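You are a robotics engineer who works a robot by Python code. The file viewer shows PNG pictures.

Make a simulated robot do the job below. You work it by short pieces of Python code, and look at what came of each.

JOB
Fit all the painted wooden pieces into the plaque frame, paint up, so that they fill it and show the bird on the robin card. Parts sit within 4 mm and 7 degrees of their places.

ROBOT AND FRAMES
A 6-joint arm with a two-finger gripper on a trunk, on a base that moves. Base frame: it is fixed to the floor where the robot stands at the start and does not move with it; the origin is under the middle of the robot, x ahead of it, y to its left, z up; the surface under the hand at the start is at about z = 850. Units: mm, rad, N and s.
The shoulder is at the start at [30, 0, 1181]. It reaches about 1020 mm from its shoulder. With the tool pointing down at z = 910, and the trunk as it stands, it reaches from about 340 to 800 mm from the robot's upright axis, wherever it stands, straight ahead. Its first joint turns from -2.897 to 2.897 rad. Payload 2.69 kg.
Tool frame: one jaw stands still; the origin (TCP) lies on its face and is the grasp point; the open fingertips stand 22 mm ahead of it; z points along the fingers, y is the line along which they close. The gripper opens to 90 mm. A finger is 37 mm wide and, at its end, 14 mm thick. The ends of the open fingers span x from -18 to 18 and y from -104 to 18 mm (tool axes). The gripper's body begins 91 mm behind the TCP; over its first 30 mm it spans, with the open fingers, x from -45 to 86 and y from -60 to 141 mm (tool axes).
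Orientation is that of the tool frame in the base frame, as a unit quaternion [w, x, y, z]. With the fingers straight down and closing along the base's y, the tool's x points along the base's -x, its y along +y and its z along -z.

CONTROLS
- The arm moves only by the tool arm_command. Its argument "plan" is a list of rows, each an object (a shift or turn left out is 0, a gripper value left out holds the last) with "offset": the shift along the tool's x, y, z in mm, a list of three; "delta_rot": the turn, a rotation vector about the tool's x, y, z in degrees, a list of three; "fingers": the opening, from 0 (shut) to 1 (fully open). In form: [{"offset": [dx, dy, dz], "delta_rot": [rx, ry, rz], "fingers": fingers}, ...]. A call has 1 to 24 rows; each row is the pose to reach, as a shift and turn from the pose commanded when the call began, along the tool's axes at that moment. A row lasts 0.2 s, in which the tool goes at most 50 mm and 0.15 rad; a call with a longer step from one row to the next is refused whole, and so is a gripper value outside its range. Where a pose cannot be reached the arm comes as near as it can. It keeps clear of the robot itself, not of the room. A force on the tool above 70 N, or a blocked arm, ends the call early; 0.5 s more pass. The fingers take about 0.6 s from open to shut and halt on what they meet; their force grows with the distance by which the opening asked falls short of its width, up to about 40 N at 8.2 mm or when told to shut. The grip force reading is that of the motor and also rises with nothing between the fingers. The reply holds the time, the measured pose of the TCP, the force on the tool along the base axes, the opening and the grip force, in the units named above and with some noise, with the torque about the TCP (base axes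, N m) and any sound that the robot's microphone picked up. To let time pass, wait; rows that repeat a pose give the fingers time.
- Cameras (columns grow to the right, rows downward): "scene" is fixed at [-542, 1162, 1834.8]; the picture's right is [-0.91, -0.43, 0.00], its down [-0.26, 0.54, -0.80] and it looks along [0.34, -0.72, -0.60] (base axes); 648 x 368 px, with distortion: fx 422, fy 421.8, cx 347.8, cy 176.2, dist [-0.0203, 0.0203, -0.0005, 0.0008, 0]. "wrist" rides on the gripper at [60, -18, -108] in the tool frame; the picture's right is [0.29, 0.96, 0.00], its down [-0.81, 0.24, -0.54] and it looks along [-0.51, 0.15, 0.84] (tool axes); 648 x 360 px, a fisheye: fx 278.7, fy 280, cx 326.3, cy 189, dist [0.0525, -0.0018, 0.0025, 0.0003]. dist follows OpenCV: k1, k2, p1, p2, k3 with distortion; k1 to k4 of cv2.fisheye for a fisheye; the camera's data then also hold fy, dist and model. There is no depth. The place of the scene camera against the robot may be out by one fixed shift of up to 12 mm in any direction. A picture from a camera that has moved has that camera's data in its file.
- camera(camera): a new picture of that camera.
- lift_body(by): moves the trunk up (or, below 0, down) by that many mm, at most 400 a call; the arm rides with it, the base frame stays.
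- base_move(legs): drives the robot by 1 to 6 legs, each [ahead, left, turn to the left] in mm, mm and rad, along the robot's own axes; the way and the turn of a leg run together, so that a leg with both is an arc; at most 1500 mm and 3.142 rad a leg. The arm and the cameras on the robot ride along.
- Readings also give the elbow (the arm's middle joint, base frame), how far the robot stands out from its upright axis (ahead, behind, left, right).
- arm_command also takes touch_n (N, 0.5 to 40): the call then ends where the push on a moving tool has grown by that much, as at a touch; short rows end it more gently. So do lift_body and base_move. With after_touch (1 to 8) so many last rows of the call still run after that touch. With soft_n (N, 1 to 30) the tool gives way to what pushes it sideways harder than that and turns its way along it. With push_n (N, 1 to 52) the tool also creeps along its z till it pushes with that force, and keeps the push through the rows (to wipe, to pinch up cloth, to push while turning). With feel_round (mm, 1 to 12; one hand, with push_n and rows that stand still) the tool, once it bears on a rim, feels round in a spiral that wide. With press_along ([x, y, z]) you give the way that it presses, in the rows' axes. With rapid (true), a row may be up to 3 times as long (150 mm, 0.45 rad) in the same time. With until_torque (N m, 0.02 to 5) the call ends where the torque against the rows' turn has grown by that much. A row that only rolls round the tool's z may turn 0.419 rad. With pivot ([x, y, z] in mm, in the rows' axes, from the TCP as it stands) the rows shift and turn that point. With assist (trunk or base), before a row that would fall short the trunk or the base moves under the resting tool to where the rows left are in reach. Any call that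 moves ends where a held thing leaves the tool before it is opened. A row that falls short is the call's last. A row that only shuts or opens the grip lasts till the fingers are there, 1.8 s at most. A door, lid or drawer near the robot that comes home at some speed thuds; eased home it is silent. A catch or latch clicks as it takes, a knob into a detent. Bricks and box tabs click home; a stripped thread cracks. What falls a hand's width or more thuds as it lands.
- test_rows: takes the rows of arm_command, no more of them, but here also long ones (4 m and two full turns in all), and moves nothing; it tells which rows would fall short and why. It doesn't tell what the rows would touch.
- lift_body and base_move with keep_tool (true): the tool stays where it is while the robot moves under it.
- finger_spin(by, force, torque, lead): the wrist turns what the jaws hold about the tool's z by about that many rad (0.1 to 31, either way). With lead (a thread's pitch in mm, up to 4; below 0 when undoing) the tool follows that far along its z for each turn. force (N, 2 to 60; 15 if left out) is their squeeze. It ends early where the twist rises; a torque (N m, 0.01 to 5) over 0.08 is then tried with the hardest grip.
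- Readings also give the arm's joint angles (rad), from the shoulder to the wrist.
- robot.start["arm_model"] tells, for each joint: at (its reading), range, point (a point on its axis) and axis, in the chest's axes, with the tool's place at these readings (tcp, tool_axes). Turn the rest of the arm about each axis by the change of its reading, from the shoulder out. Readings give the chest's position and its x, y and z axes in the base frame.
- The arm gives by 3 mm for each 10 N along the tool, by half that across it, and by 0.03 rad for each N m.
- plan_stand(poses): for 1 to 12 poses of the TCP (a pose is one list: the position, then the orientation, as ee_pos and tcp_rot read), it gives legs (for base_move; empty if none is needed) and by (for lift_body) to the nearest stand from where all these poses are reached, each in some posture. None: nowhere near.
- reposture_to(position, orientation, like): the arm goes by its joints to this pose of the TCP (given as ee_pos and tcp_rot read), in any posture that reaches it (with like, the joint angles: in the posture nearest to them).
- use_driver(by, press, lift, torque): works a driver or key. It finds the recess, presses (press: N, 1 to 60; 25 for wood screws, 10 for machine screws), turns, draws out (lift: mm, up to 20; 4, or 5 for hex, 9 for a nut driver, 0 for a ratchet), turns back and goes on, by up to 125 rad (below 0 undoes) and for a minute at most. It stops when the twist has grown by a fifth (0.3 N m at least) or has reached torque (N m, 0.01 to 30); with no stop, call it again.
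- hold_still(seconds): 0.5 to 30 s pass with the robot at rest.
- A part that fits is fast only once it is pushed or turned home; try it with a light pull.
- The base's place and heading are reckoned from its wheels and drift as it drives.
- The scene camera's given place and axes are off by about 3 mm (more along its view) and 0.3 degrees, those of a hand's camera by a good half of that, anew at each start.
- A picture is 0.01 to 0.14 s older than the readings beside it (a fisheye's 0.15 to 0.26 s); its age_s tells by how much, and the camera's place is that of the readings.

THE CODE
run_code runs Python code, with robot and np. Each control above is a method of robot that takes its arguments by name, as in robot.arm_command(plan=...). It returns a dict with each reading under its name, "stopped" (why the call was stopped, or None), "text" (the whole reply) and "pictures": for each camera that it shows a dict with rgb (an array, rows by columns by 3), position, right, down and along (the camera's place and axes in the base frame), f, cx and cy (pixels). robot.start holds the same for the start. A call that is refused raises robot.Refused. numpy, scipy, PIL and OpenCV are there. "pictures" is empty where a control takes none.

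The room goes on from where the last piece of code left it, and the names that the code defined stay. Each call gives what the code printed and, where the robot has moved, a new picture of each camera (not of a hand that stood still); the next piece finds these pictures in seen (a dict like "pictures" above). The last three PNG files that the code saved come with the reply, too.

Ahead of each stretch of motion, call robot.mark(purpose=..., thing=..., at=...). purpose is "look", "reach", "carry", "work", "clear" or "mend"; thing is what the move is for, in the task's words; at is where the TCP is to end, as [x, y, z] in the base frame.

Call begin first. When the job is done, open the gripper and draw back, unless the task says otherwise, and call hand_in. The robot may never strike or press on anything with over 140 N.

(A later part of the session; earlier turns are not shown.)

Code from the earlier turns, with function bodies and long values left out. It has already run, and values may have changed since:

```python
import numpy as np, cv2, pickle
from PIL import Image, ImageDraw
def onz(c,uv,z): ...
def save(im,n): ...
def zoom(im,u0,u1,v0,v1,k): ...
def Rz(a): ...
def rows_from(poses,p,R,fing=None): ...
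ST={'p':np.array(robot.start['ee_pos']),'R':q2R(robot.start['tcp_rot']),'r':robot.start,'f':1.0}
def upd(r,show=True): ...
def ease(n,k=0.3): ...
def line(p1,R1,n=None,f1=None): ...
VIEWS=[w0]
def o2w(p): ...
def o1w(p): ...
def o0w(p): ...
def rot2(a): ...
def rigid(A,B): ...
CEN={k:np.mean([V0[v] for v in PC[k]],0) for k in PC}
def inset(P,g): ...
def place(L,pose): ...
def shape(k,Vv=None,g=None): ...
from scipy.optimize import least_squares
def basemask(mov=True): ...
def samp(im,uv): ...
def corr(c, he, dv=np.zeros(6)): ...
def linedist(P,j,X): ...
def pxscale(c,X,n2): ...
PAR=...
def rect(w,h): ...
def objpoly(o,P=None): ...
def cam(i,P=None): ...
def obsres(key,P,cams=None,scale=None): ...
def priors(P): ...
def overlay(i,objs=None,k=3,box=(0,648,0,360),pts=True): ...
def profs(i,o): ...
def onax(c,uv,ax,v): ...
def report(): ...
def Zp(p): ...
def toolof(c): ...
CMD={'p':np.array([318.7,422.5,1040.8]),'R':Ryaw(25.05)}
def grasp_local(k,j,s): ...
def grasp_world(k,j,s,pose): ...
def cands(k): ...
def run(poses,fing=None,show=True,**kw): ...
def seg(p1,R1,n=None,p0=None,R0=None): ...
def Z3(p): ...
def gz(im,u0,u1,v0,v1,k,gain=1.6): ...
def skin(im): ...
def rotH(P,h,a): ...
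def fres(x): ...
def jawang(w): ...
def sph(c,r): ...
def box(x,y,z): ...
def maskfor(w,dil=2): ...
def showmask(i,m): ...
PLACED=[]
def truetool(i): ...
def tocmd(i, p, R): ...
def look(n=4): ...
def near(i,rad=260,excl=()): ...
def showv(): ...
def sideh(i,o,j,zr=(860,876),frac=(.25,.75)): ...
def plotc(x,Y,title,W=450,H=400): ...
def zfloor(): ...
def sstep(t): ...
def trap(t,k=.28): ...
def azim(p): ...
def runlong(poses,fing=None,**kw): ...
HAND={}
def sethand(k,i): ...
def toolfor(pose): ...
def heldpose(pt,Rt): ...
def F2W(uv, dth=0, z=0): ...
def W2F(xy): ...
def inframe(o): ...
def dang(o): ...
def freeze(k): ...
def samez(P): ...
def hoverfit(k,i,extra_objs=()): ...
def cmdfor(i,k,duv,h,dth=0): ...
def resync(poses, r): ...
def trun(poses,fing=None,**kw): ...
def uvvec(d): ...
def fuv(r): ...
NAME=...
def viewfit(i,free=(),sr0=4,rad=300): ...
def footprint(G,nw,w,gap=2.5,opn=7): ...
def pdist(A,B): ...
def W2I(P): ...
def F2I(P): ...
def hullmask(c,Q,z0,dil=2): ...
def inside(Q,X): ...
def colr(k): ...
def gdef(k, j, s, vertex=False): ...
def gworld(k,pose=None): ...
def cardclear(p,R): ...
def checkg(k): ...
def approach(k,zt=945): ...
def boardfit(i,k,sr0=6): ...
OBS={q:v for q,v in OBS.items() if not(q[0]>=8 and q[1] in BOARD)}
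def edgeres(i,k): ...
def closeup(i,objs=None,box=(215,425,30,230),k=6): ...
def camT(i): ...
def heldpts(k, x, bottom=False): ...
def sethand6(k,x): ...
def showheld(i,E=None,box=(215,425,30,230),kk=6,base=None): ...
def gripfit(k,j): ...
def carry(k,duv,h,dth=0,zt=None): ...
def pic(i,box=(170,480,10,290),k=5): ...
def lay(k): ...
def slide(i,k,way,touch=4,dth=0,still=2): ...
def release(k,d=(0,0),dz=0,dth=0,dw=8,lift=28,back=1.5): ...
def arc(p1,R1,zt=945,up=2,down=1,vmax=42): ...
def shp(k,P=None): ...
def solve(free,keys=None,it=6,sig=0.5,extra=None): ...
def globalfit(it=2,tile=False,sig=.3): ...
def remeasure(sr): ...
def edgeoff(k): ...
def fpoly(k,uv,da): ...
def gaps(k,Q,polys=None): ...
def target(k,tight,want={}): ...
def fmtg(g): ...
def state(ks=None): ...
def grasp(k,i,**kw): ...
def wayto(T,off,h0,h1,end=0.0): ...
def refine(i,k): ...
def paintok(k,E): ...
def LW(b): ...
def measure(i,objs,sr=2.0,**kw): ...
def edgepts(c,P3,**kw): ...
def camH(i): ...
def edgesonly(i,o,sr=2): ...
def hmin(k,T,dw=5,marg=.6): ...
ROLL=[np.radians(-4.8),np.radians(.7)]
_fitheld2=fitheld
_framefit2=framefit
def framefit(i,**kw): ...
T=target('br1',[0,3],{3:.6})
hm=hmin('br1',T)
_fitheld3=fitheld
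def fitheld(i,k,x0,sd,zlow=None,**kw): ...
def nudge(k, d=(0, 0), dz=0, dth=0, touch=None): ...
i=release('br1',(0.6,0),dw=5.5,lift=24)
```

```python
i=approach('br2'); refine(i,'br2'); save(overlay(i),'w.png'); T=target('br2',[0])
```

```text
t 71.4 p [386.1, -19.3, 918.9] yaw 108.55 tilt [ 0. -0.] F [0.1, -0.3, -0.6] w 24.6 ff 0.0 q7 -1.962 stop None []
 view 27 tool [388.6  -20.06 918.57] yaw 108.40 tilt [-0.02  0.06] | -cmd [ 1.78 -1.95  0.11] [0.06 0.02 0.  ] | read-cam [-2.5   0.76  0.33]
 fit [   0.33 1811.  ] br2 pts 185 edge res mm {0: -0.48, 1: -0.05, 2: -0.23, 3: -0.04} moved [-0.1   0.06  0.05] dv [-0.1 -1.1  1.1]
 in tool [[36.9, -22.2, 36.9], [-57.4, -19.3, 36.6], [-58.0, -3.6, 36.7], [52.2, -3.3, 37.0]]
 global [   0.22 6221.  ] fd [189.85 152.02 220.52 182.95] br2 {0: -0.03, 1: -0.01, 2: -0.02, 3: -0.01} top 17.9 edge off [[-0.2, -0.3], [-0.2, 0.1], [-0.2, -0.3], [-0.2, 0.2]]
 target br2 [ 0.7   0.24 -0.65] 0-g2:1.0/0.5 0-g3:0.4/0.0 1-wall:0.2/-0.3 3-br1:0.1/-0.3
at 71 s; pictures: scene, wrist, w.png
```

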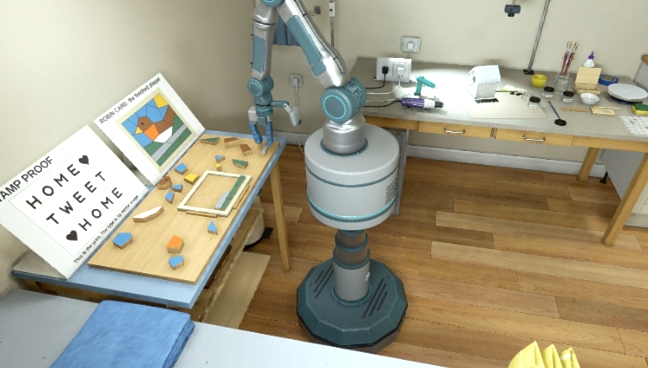

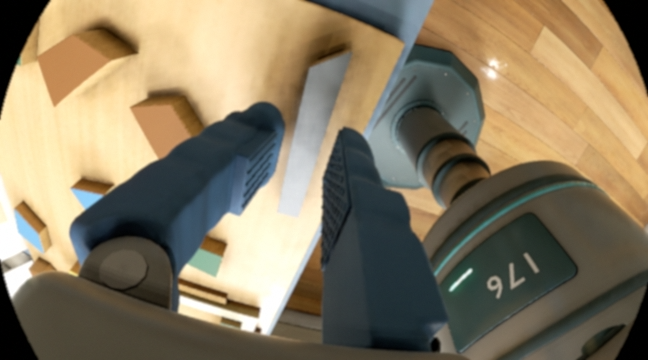

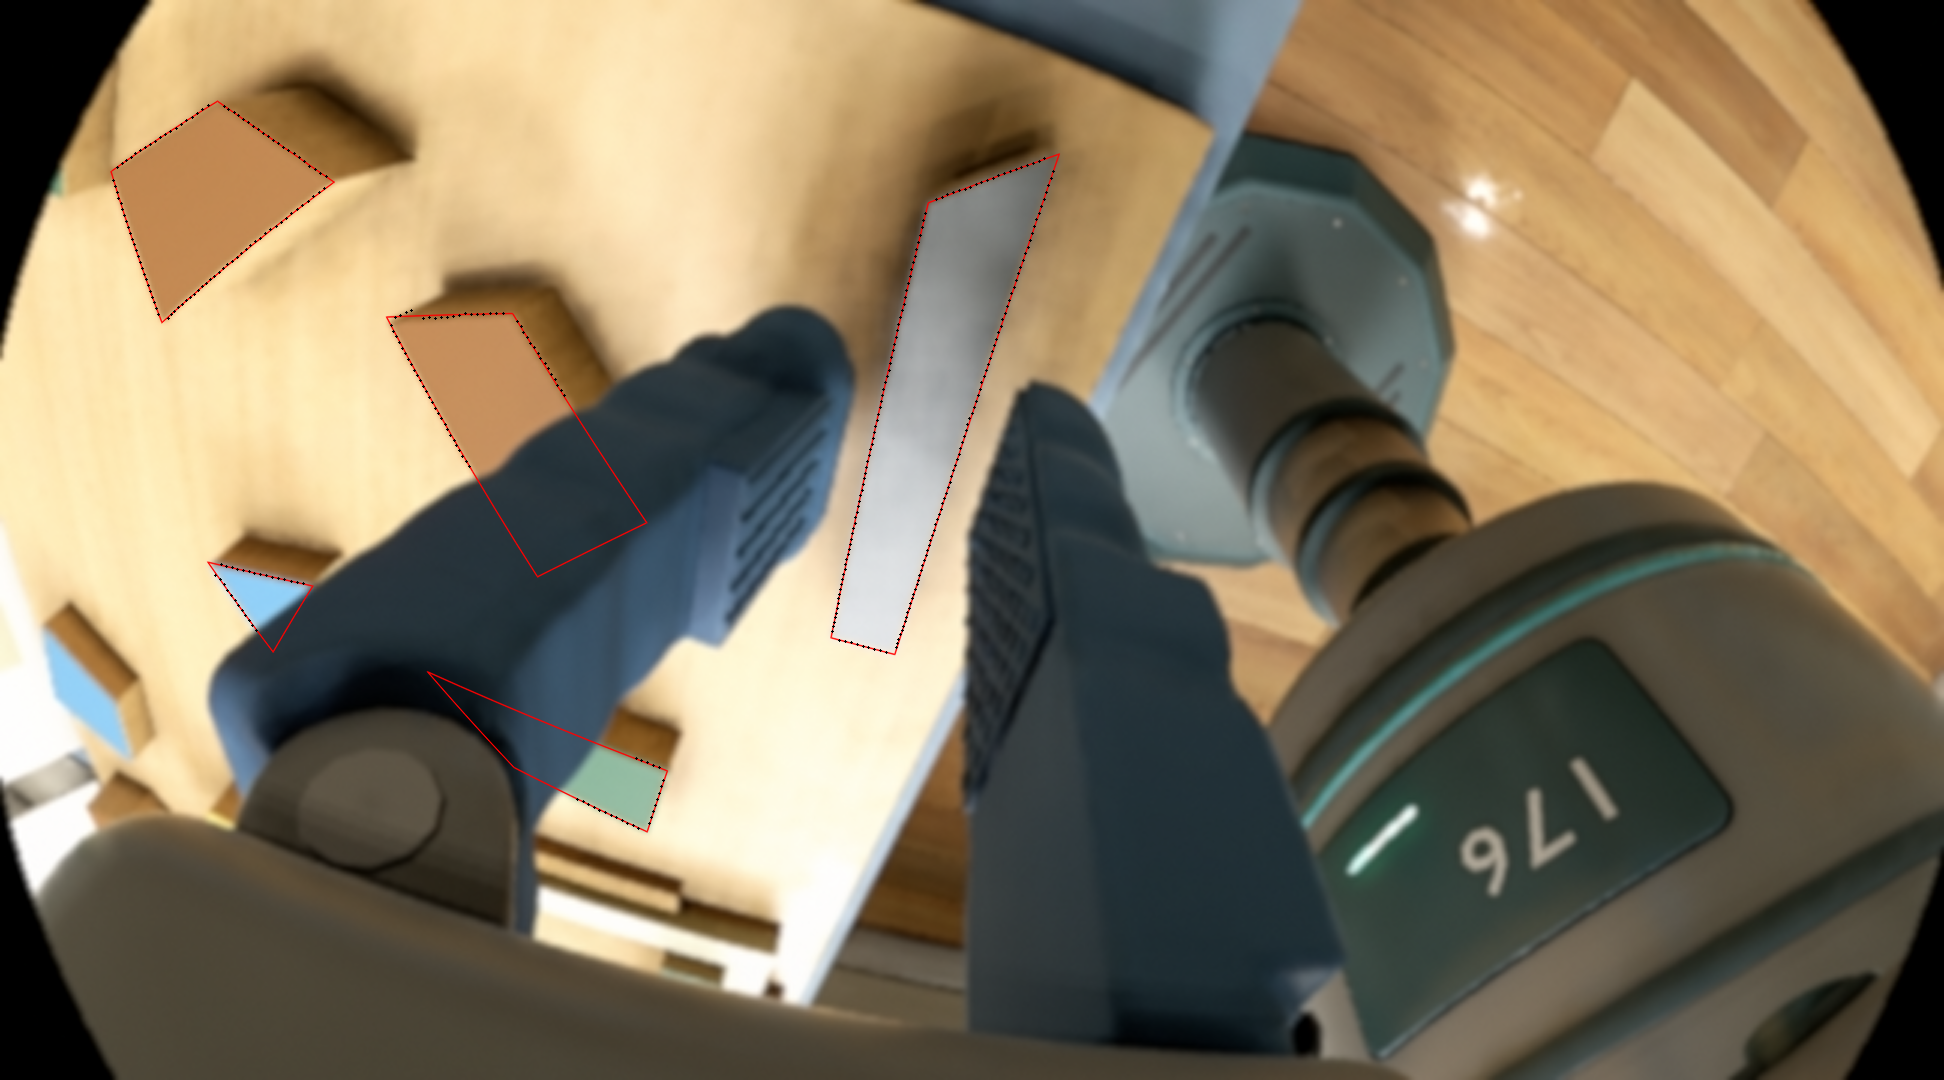

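```python
j=grasp('br2',27,ztop=12,gap=1.8,sq=3.5)
Image.open('w.png').save('g.png')
def target(k,tight,want={},ignore=()):
    def res(x):
        r=[x[:2]*.01,[x[2]*.01]]
        for (j,o),g in gaps(k,fpoly(k,x[:2],x[2])).items():
            if o in ignore: continue
            g0=g-want.get(j,0)
            r+=[g0*(1 if j in tight else .1),np.minimum(g,0)*3]
        return np.concatenate(r)
    x=least_squares(res,np.zeros(3)).x
    print(' target',k,x.round(2),fmtg(gaps(k,fpoly(k,x[:2],x[2])))); return x
if j is not None and ST['r']['finger_force']>4:
    T=target('br2',[0,1],{1:.5},['br1'])
    i=carry('br2',T[:2]+[-.8,4.5],22,T[2]); pic(i); T=target('br2',[0,1],{1:.5},['br1']); hm=hmin('br2',T)
```

```text
t 73.7 p [386.2, -15.6, 893.9] yaw 107.98 tilt [-0.19  0.13] F [0.1, 0.6, -0.4] w 15.8 ff 8.3 q7 -1.944 stop None []
 view 28 tool [389.49 -15.98 894.16] yaw 107.89 tilt [-0.1  -0.01] | -cmd [ 2.23 -1.73  0.04] [-0.09  0.2  -0.19] | read-cam [-3.29  0.38 -0.26]
 held [  0.29 140.  ] {0: -0.09, 1: 0.59, 2: -0.09, 3: 0.0} in tool [[42.3, -17.3, 12.3], [-52.3, -13.9, 12.3], [-52.6, 0.8, 12.4], [56.8, 1.4, 12.3]]
 grip: rms 0.15 n 144 t [ -2.3   -8.06 -11.46] roll,pitch [-5.7  0. ] sd [0.07 0.03 0.29] [0.1 0.6 0.3] top z [10.5 10.9 12.4 12.4]
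 target br2 [ 0.15 -0.27 -0.03] 0-g2:0.1/0.0 0-g3:-0.0/0.1 1-wall:0.6/0.4 3-br1:-1.1/-1.3
t 79.1 p [373.6, 254.4, 923.0] yaw -75.46 tilt [-0.27  0.21] F [0.4, 0.9, -0.1] w 15.8 ff 7.6 q7 1.936 stop None []
 view 29 tool [374.25 255.82 922.73] yaw -75.36 tilt [-0.29  0.23] | -cmd [-0.62  0.92 -0.34] [0.23 0.29 0.31] | read-cam [-0.65 -1.42  0.27]
 frame fit [  0.18 314.  ] dv [ 0.5 -0.3  0.8] [0.09 0.06 0.09]
  g3 [0.3 0. ] -0.1°(5); g2 [ 0.6 -0.1] 0.1°(72); br1 [1.3 0.1] 0.2°(55)
  held br2 rms 0.25 n 144 slip [ 0.05  0.03 -0.14] roll,pitch [-6.2 -0.1] | underside uv [-1.45  4.09] ang 0.28 above floor 22.0
  gaps 0-g2:4.3/4.6 0-g3:4.4/4.8 1-wall:2.2/2.0 3-br1:0.1/0.0
 target br2 [ 0.16 -0.23  0.02] 0-g2:0.1/0.2 0-g3:-0.0/0.2 1-wall:0.6/0.4 3-br1:-1.1/-1.3
 hmin moving 5.3 fixed -4.8
at 79 s; pictures: scene, wrist, g.png, w.png
```

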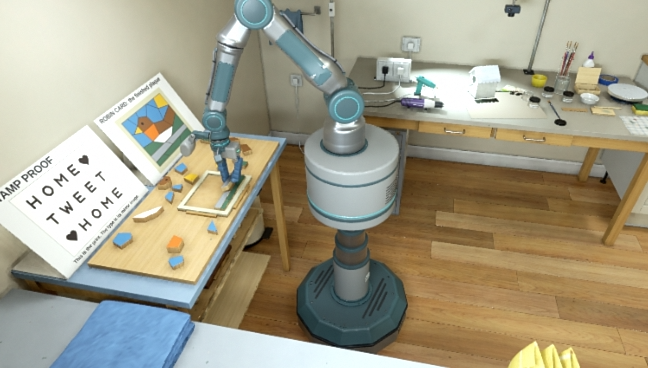

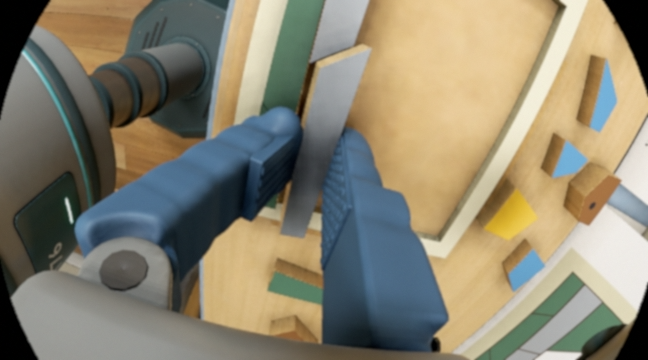

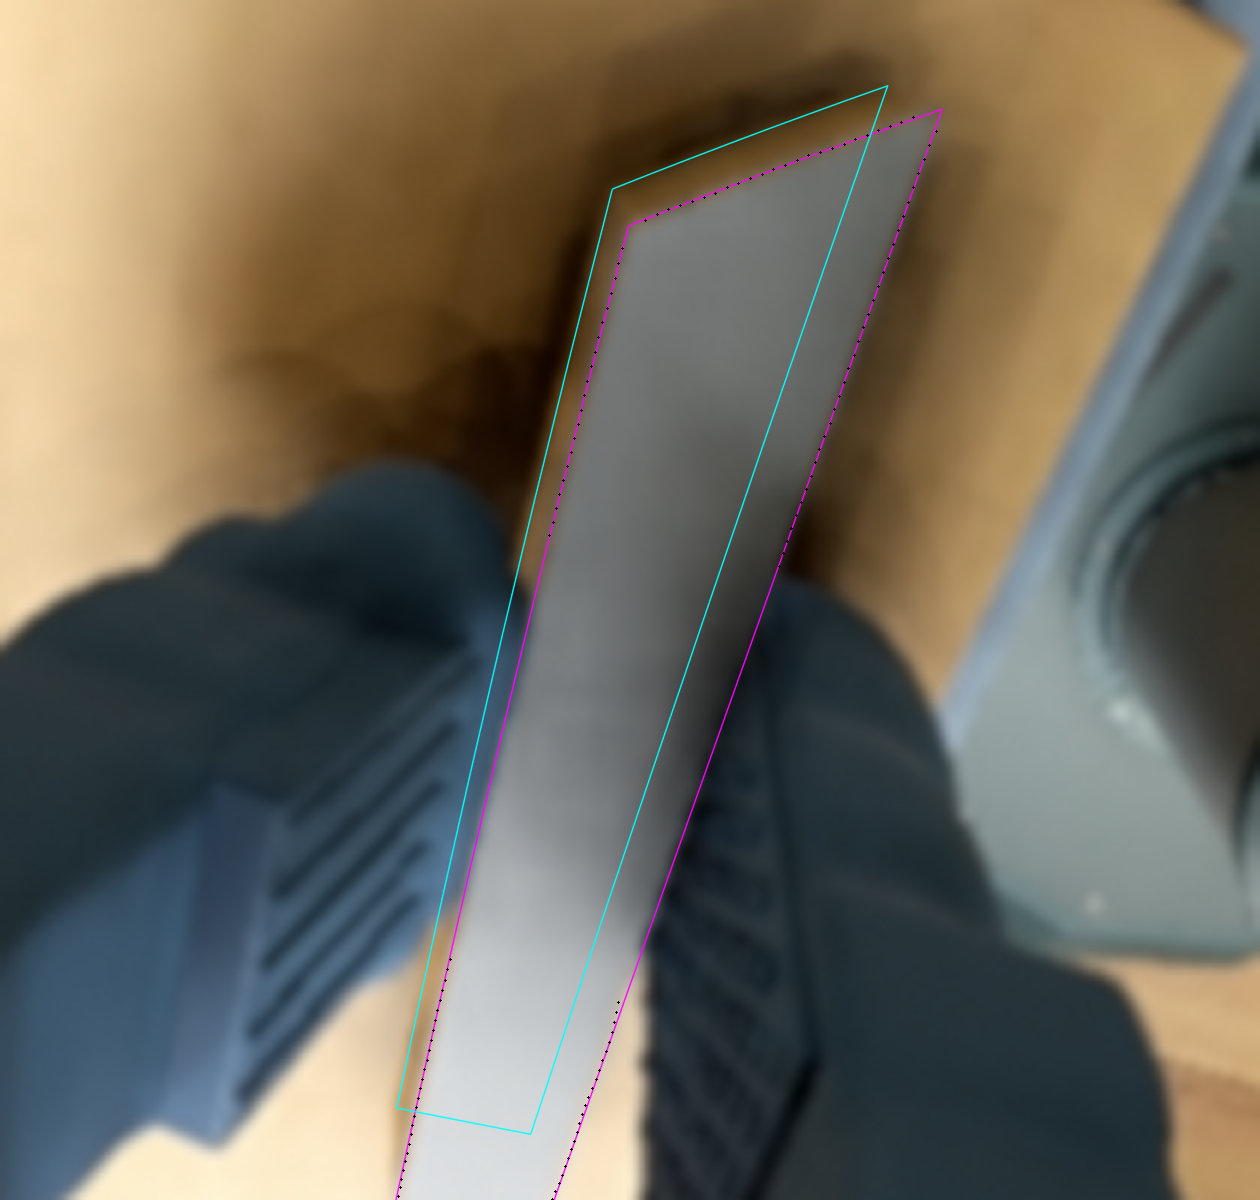

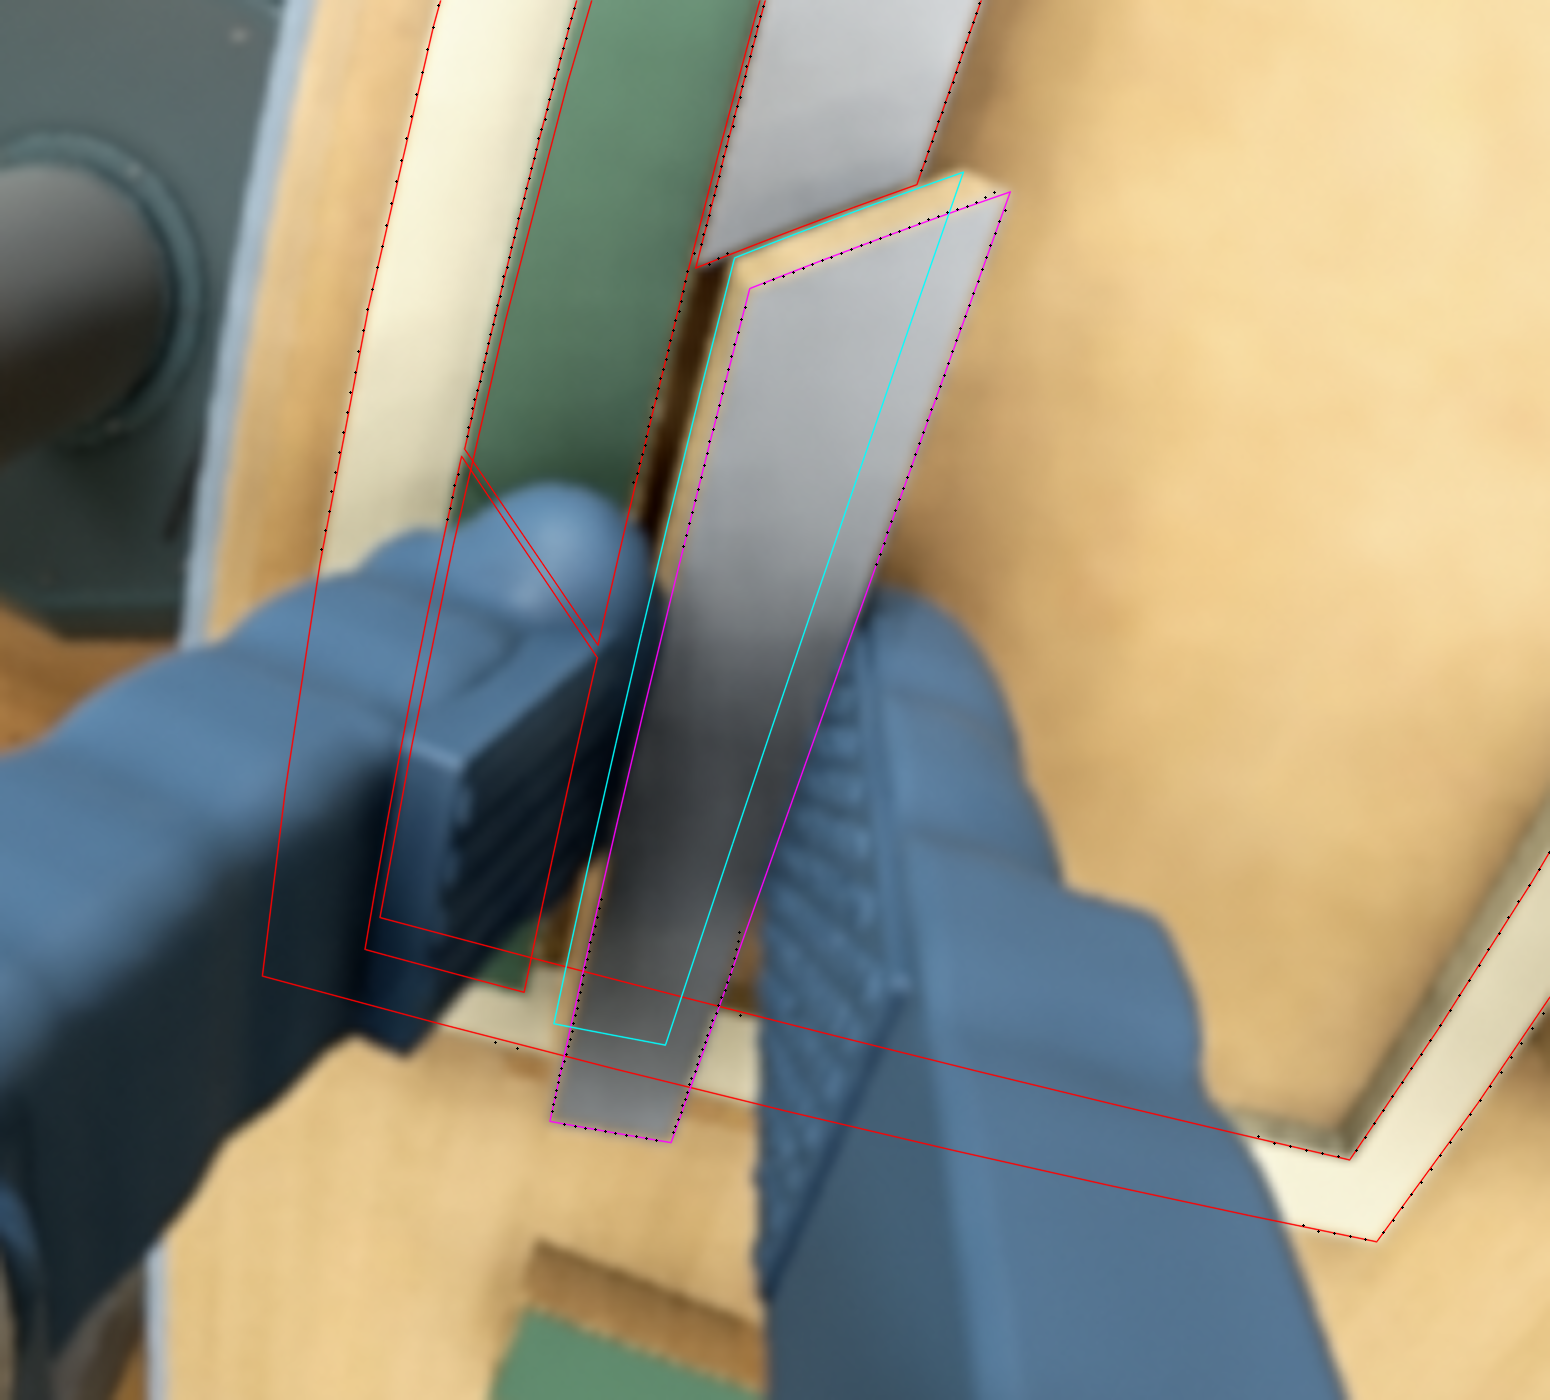

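```python
t=T[:2]; way=[(t+[-.8,6],21,T[2]),(t+[-.8,6.2],17,T[2]),(t+[-.8,6.2],12,T[2]),(t+[-.8,6],8,T[2]),(t+[-.7,5],6.2,T[2]),(t+[-.4,3.8],hm,T[2]),(t+[-.1,2.6],hm,T[2]),(t+[0,1.6],hm,T[2]),(t+[0,.8],hm,T[2]),(t+[0,.2],hm,T[2])]
i=slide(i,'br2',way,still=1,touch=3); pic(i)
```

```text
t 81.5 p [371.4, 251.7, 908.1] yaw -75.94 tilt [ 0.34 -0.12] F [-0.1, 0.2, 0.9] w 15.8 ff 8.4 q7 1.979 stop None []
  F uvz [-0.22 -0.05  0.9 ] T [-0.03, 0.0, -0.01]
 view 30 tool [371.75 253.95 907.36] yaw -75.86 tilt [ 0.42 -0.03] | -cmd [0.56 1.58 0.41] [ 0.3  -0.08  0.07] | read-cam [-0.35 -2.25  0.74]
 frame fit [  0.28 304.  ] dv [-0.7 -1.1  0.1] [ 0.07 -0.17  0.05]
  g3 [0.2 0. ] -0.1°(6); g2 [ 0.5 -0. ] 0.1°(75); br1 [ 1.4 -0.3] -0.0°(53)
  held br2 rms 0.24 n 144 slip [0.06 0.01 0.12] roll,pitch [-6.  -0.1] | underside uv [0.49 0.47] ang -0.20 above floor 6.2
  gaps 0-g2:0.9/0.8 0-g3:0.6/0.6 1-wall:0.3/-0.0 3-br1:-0.0/-0.2
at 82 s; pictures: scene, wrist, w.png
```

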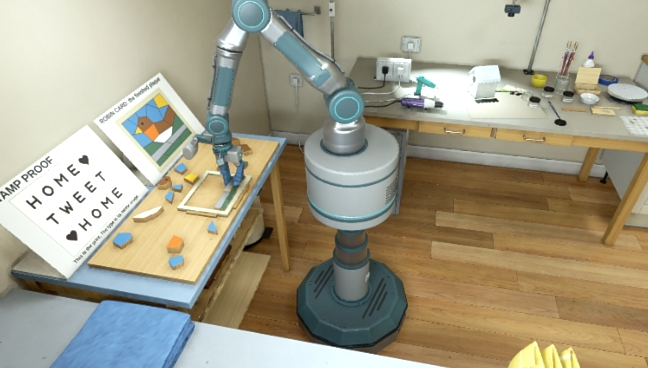

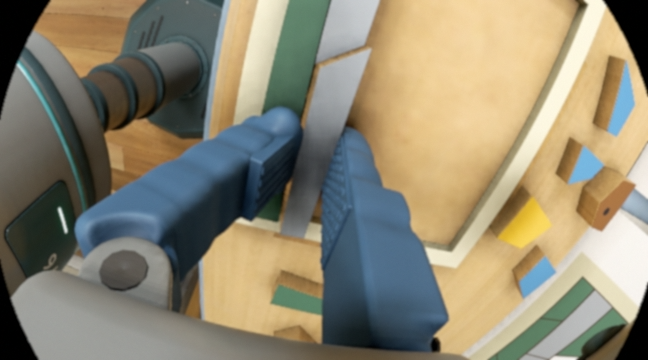

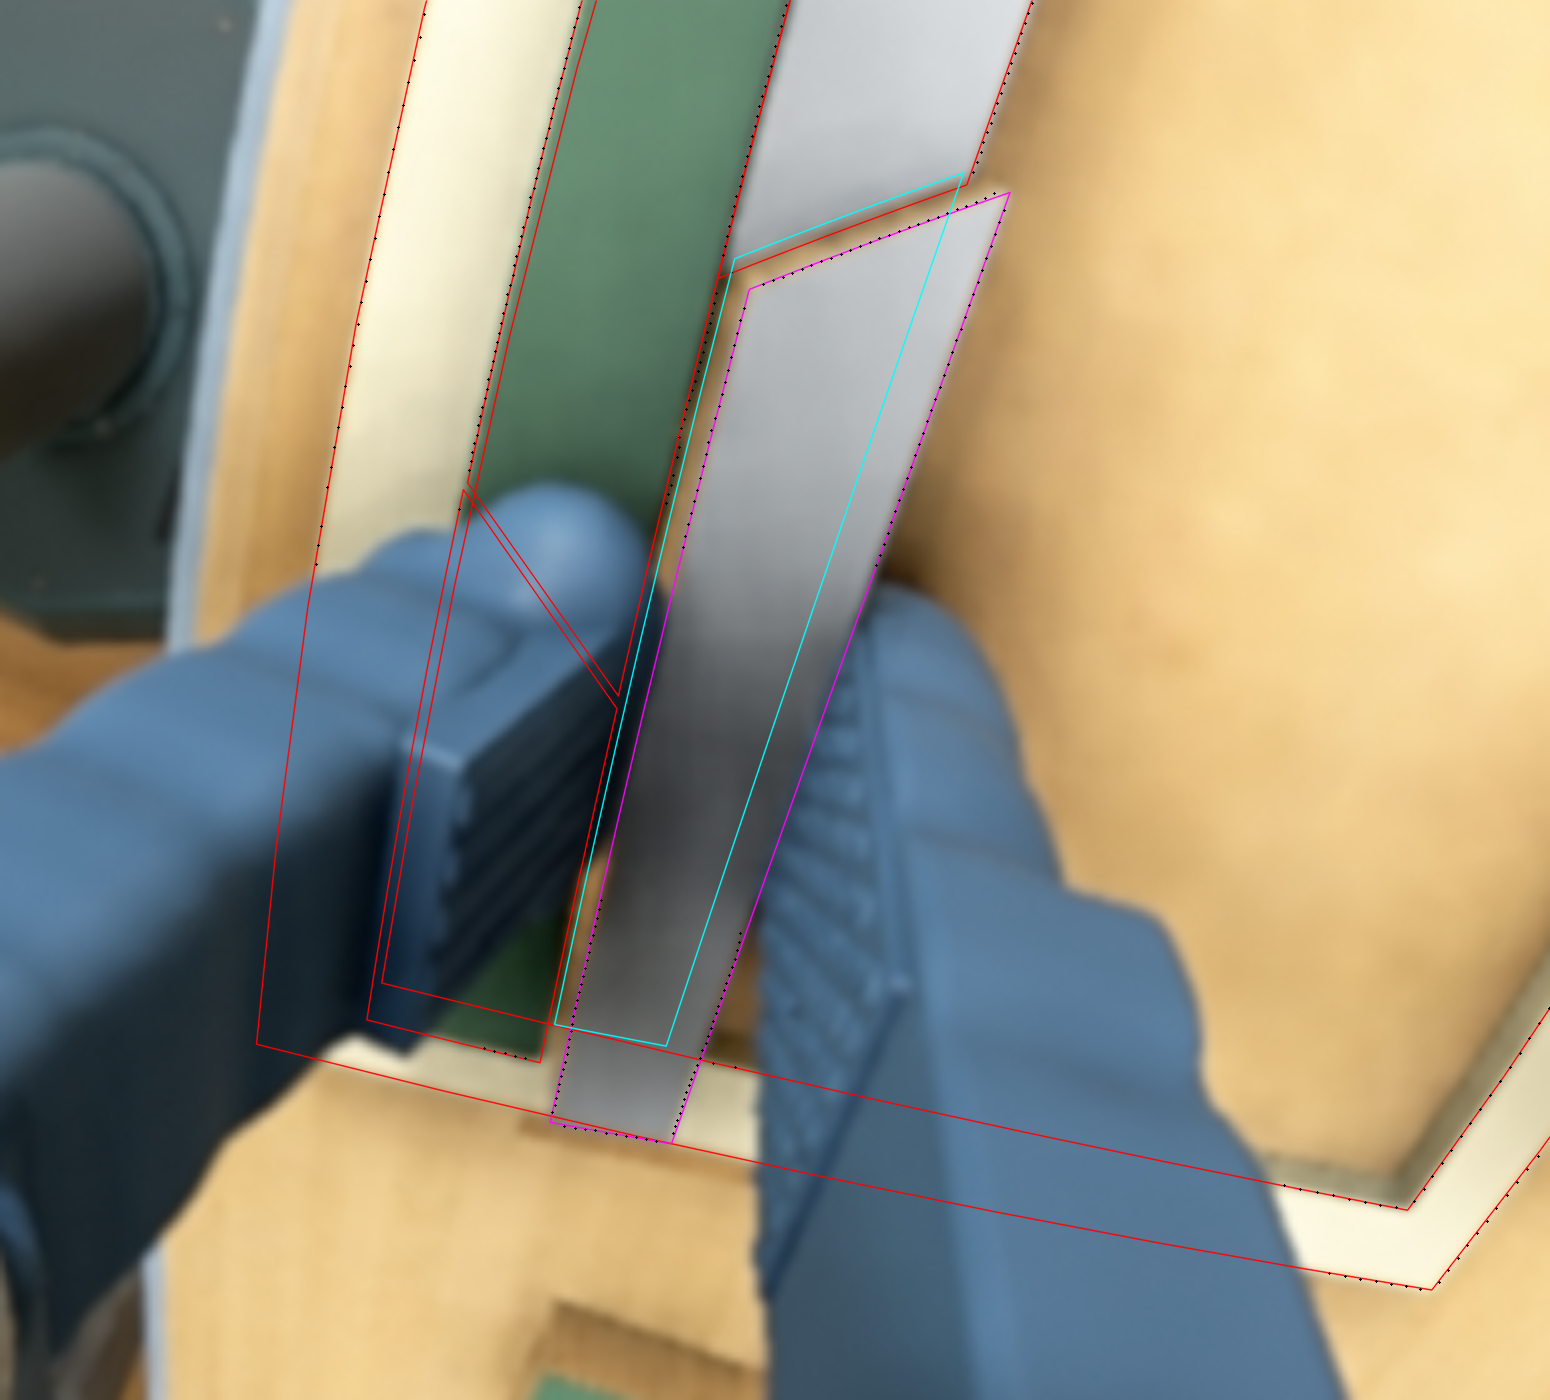

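```python
i=release('br2',(-0.45,-0.8),dz=-.3,dth=.1,dw=5.5,lift=24); pic(i); state(); save(zoom(VIEWS[i]['rgb'],170,480,10,290,5),'g.png')
```

```text
t 82.0 p [371.0, 251.2, 907.7] yaw -75.87 tilt [ 0.41 -0.03] F [1.3, -0.2, 0.5] w 15.8 ff 8.3 q7 1.983 stop None []
  F uvz [0.51 1.21 0.5 ]
t 83.9 p [371.3, 252.5, 932.9] yaw -75.87 tilt [ 0.43 -0.19] F [-0.1, 0.5, 0.5] w 21.0 ff 0.1 q7 1.983 stop None []
 view 31 tool [370.88 254.04 931.07] yaw -75.80 tilt [ 0.41 -0.15] | -cmd [-0.89  1.07  0.42] [ 0.18 -0.07  0.02] | read-cam [ 0.42 -1.54  1.83]
 frame fit [  0.23 421.  ] dv [-0.2  0.4  0. ] [ 0.09 -0.12  0.02]
  g3 [0.2 0. ] -0.1°(5); g2 [ 0.5 -0. ] -0.1°(48); br1 [ 1.4 -0.4] -0.1°(51); br2 [-0.2 -0.2] 0.1°(129)
 frame fit [  0.23 421.  ] dv [-0.3  0.4  0. ] [ 0.1  -0.14  0.03]
  g3 [0.2 0. ] -0.1°(5); g2 [ 0.5 -0. ] -0.1°(48); br1 [ 1.4 -0.4] -0.1°(51); br2 [-0.2 -0.2] 0.2°(129)
   g1 [ 0.8 -0.1] -0.1° 0-wall:-0.1/-0.1 1-g2:0.9/0.9 2-br1:0.0/-0.2 3-wall:0.9/0.8
   g3 [0.2 0. ] -0.1° 0-wall:-0.1/-0.0 1-wall:0.5/0.4 2-br2:0.3/-0.0 3-g2:0.7/0.7
   g2 [ 0.5 -0. ] -0.1° 0-wall:-0.1/-0.0 1-g3:0.7/0.7 2-br1:-0.2/-0.4 2-br2:0.4/0.0 3-g1:0.9/0.9
   br1 [ 1.4 -0.4] -0.1° 0-g1:-0.2/0.0 0-g2:-0.4/-0.2 1-br2:-1.2/-1.2 3-wall:1.4/1.3
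   br2 [-0.2 -0.2] 0.2° 0-g2:0.0/0.4 0-g3:-0.0/0.3 1-wall:1.0/0.8 3-br1:-1.2/-1.2
at 84 s; pictures: scene, wrist, w.png, g.png
```

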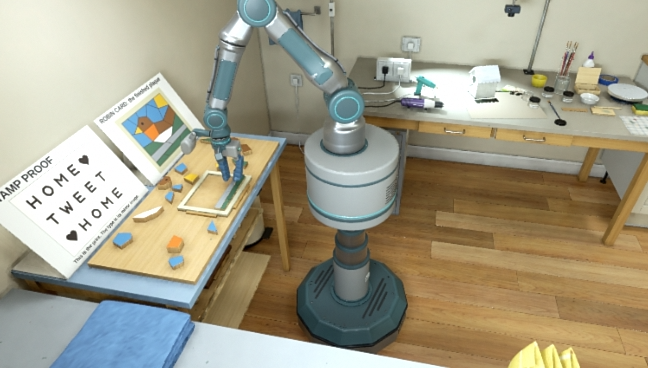

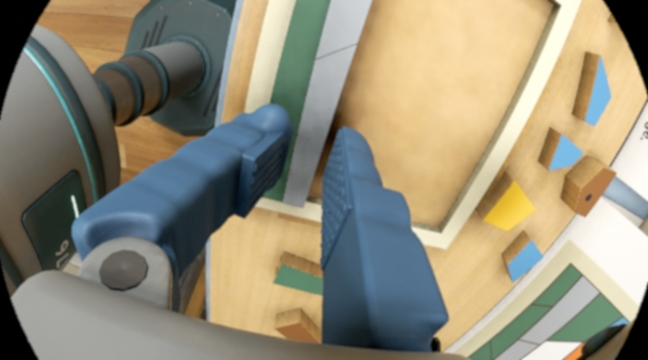

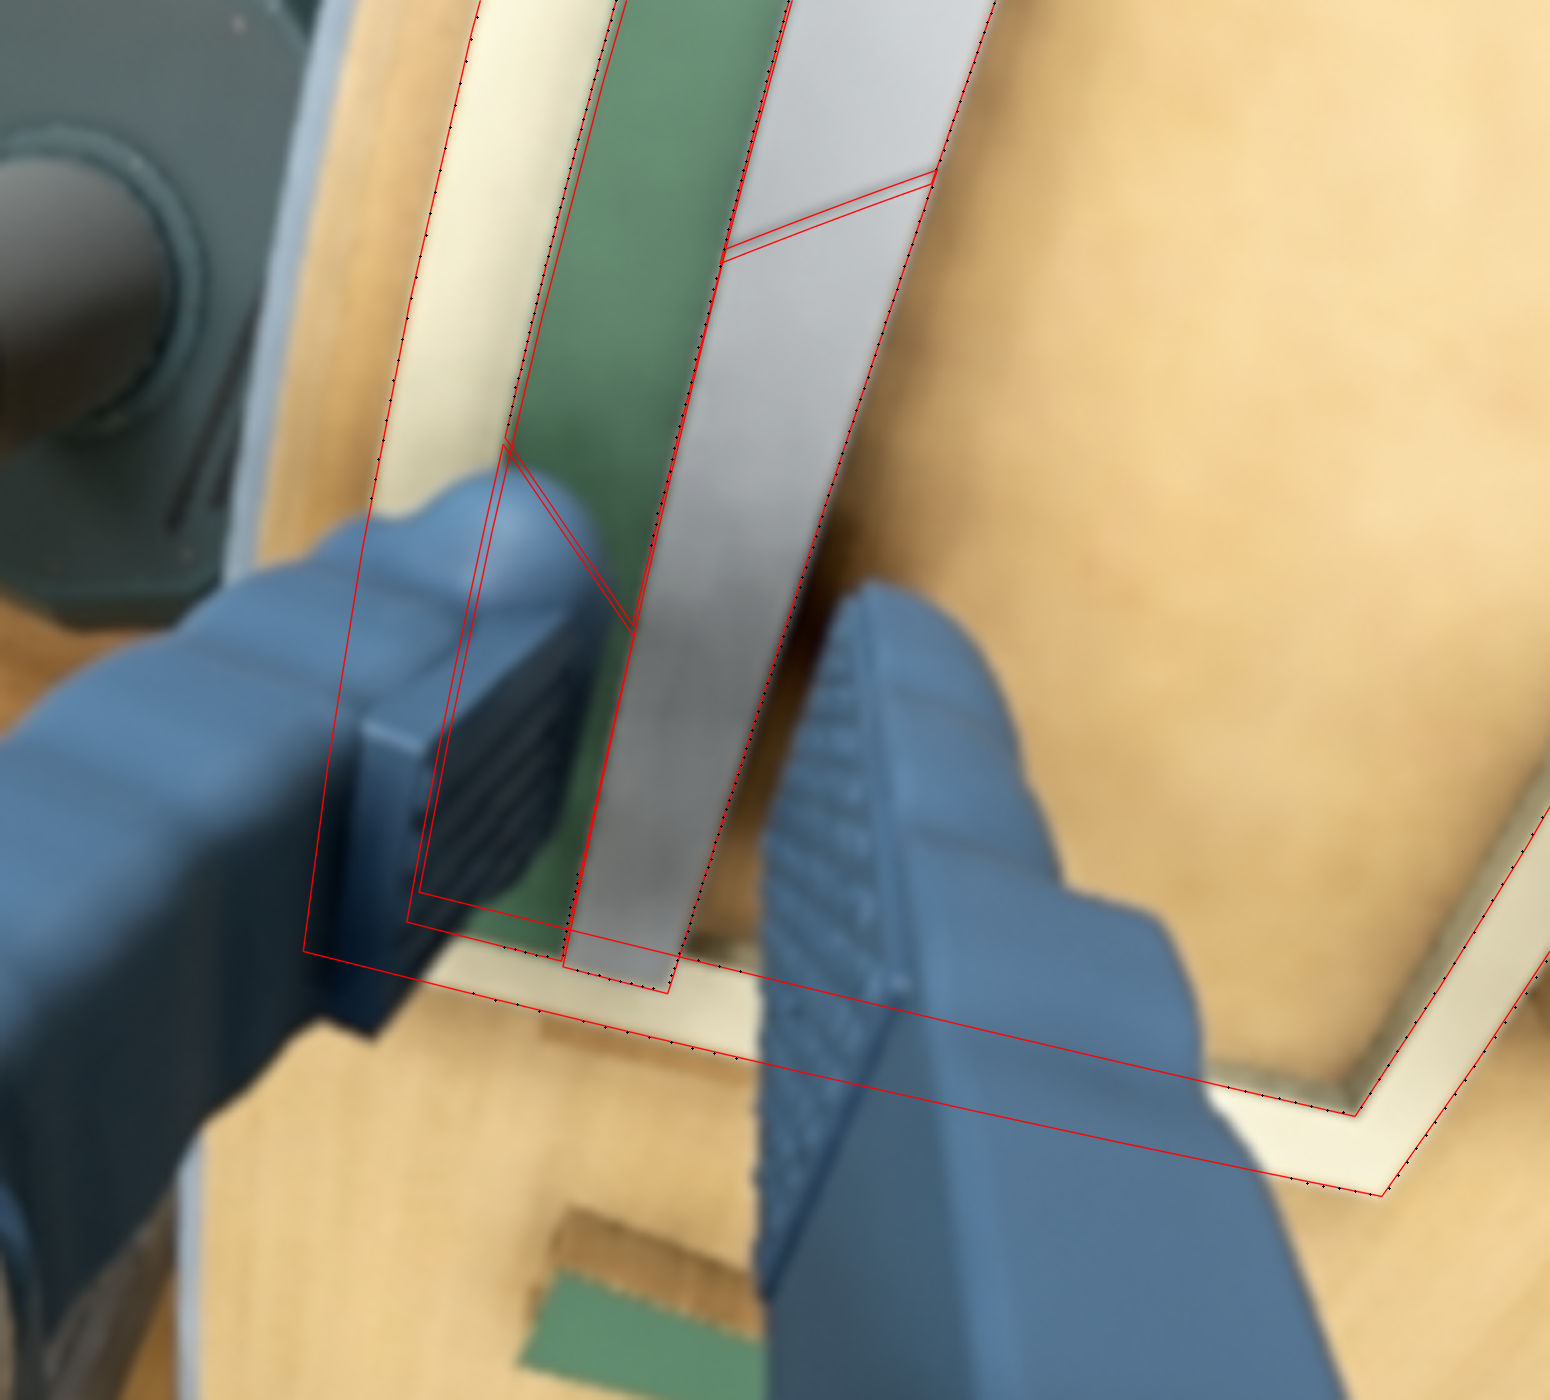

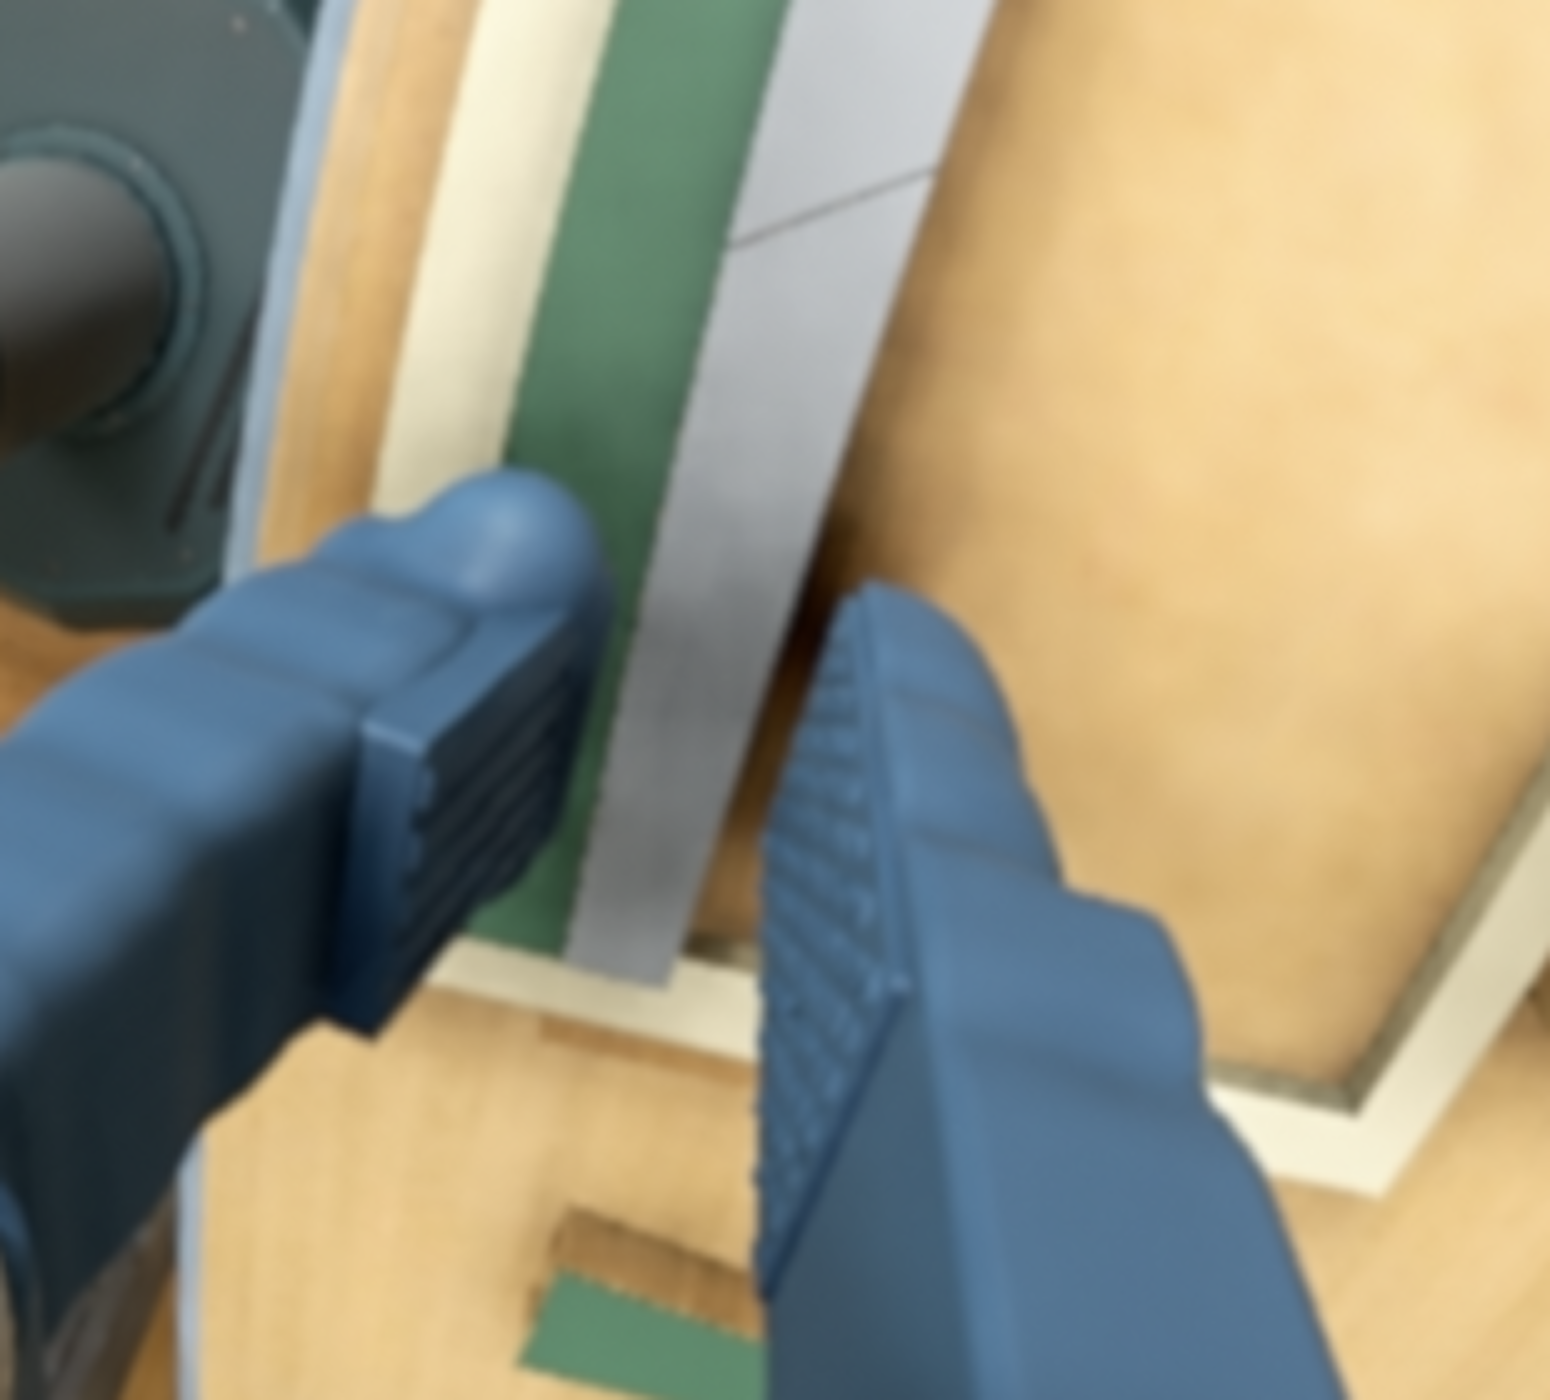

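```python
def relax(tol=.15):
    ks=list(PLACED); x0=np.array([[*(W2F(PAR['p_'+k])-CEN[k]),dang(k)] for k in ks])
    def info(k):
        # how well the last view pinned the piece, in frame axes
        i=len(VIEWS)-1; A=np.diag([1/.8**2,1/.8**2,1/.6**2])
        if (i,k) in OBS:
            E=OBS[(i,k)]; Q=inframe(k); X=W2F(onz(cam(i),E[:,1:3],PAR['p_'+k][3])); d,n=linedist(Q,E[:,0].astype(int),X); r=X-W2F(PAR['p_'+k])
            J=np.c_[n,np.radians(r[:,0]*n[:,1]-r[:,1]*n[:,0])]; A=A+J.T@J/.5**2*.5
        return np.linalg.cholesky(A).T
    U=[info(k) for k in ks]
    def res(x):
        x=x.reshape(-1,3); polys={k:fpoly(k,a[:2],a[2]) for k,a in zip(ks,x)}
        r=[u@(a-b) for u,a,b in zip(U,x,x0)]
        for k in ks:
            for g in gaps(k,polys[k],polys).values(): r.append(np.minimum(g+tol,0)*4)
        return np.concatenate(r)
    x=least_squares(res,x0.ravel(),max_nfev=12).x.reshape(-1,3)
    for k,a in zip(ks,x): PAR['p_'+k]=F2W(CEN[k]+a[:2],np.radians(a[2]),PAR['p_'+k][3])
relax(); state()
i=approach('g4'); refine(i,'g4'); save(overlay(i),'w.png'); T=target('g4',[0,3],{3:.6})
```

```text
g1 [ 0.8 -0.1] -0.1° 0-wall:-0.1/-0.1 1-g2:0.9/0.9 2-br1:0.1/0.0 3-wall:0.9/0.8
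   g3 [0.2 0. ] -0.1° 0-wall:-0.1/-0.0 1-wall:0.5/0.4 2-br2:0.3/-0.0 3-g2:0.7/0.6
   g2 [ 0.5 -0.1] -0.0° 0-wall:-0.2/0.0 1-g3:0.6/0.7 2-br1:-0.2/-0.2 2-br2:0.4/0.1 3-g1:0.9/0.9
   br1 [ 0.3 -0.4] -0.3° 0-g1:0.0/0.1 0-g2:-0.2/-0.2 1-br2:-0.2/-0.2 3-wall:0.3/0.1
   br2 [-0.1 -0.2] 0.2° 0-g2:0.1/0.4 0-g3:-0.0/0.3 1-wall:0.9/0.7 3-br1:-0.2/-0.2
t 87.3 p [414.9, 137.0, 917.4] yaw 1.72 tilt [-0.23  0.11] F [-0.4, 0.5, 0.5] w 37.9 ff 0.1 q7 0.307 stop None []
 view 32 tool [415.53 137.59 917.63] yaw 1.77 tilt [-0.19  0.06] | -cmd [-1.89 -1.4   1.14] [0.06 0.19 0.1 ] | read-cam [-0.63 -0.59 -0.23]
 fit [   0.25 2397.  ] g4 pts 129 edge res mm {0: 0.1, 1: 0.1, 2: 0.03, 3: 0.01} moved [ 0.05 -0.14  0.17] dv [-0.9 -0.5 -0.7]
 in tool [[13.8, -31.1, 36.1], [-56.2, -21.5, 35.9], [-24.8, -1.7, 36.1], [17.7, -2.0, 36.2]]
 global [   0.22 6453.  ] fd [189.9  151.97 220.55 182.91] g4 {0: 0.01, 1: 0.02, 2: 0.01, 3: 0.02} top 16.1 edge off [[0.2, 0.3], [-0.0, -0.2], [0.2, 0.3], [-0.2, -0.1]]
 target g4 [ 0.41 -0.34 -0.27] 0-br1:-0.0/0.1 3-wall:0.7/0.5
at 87 s; pictures: scene, wrist, w.png
```

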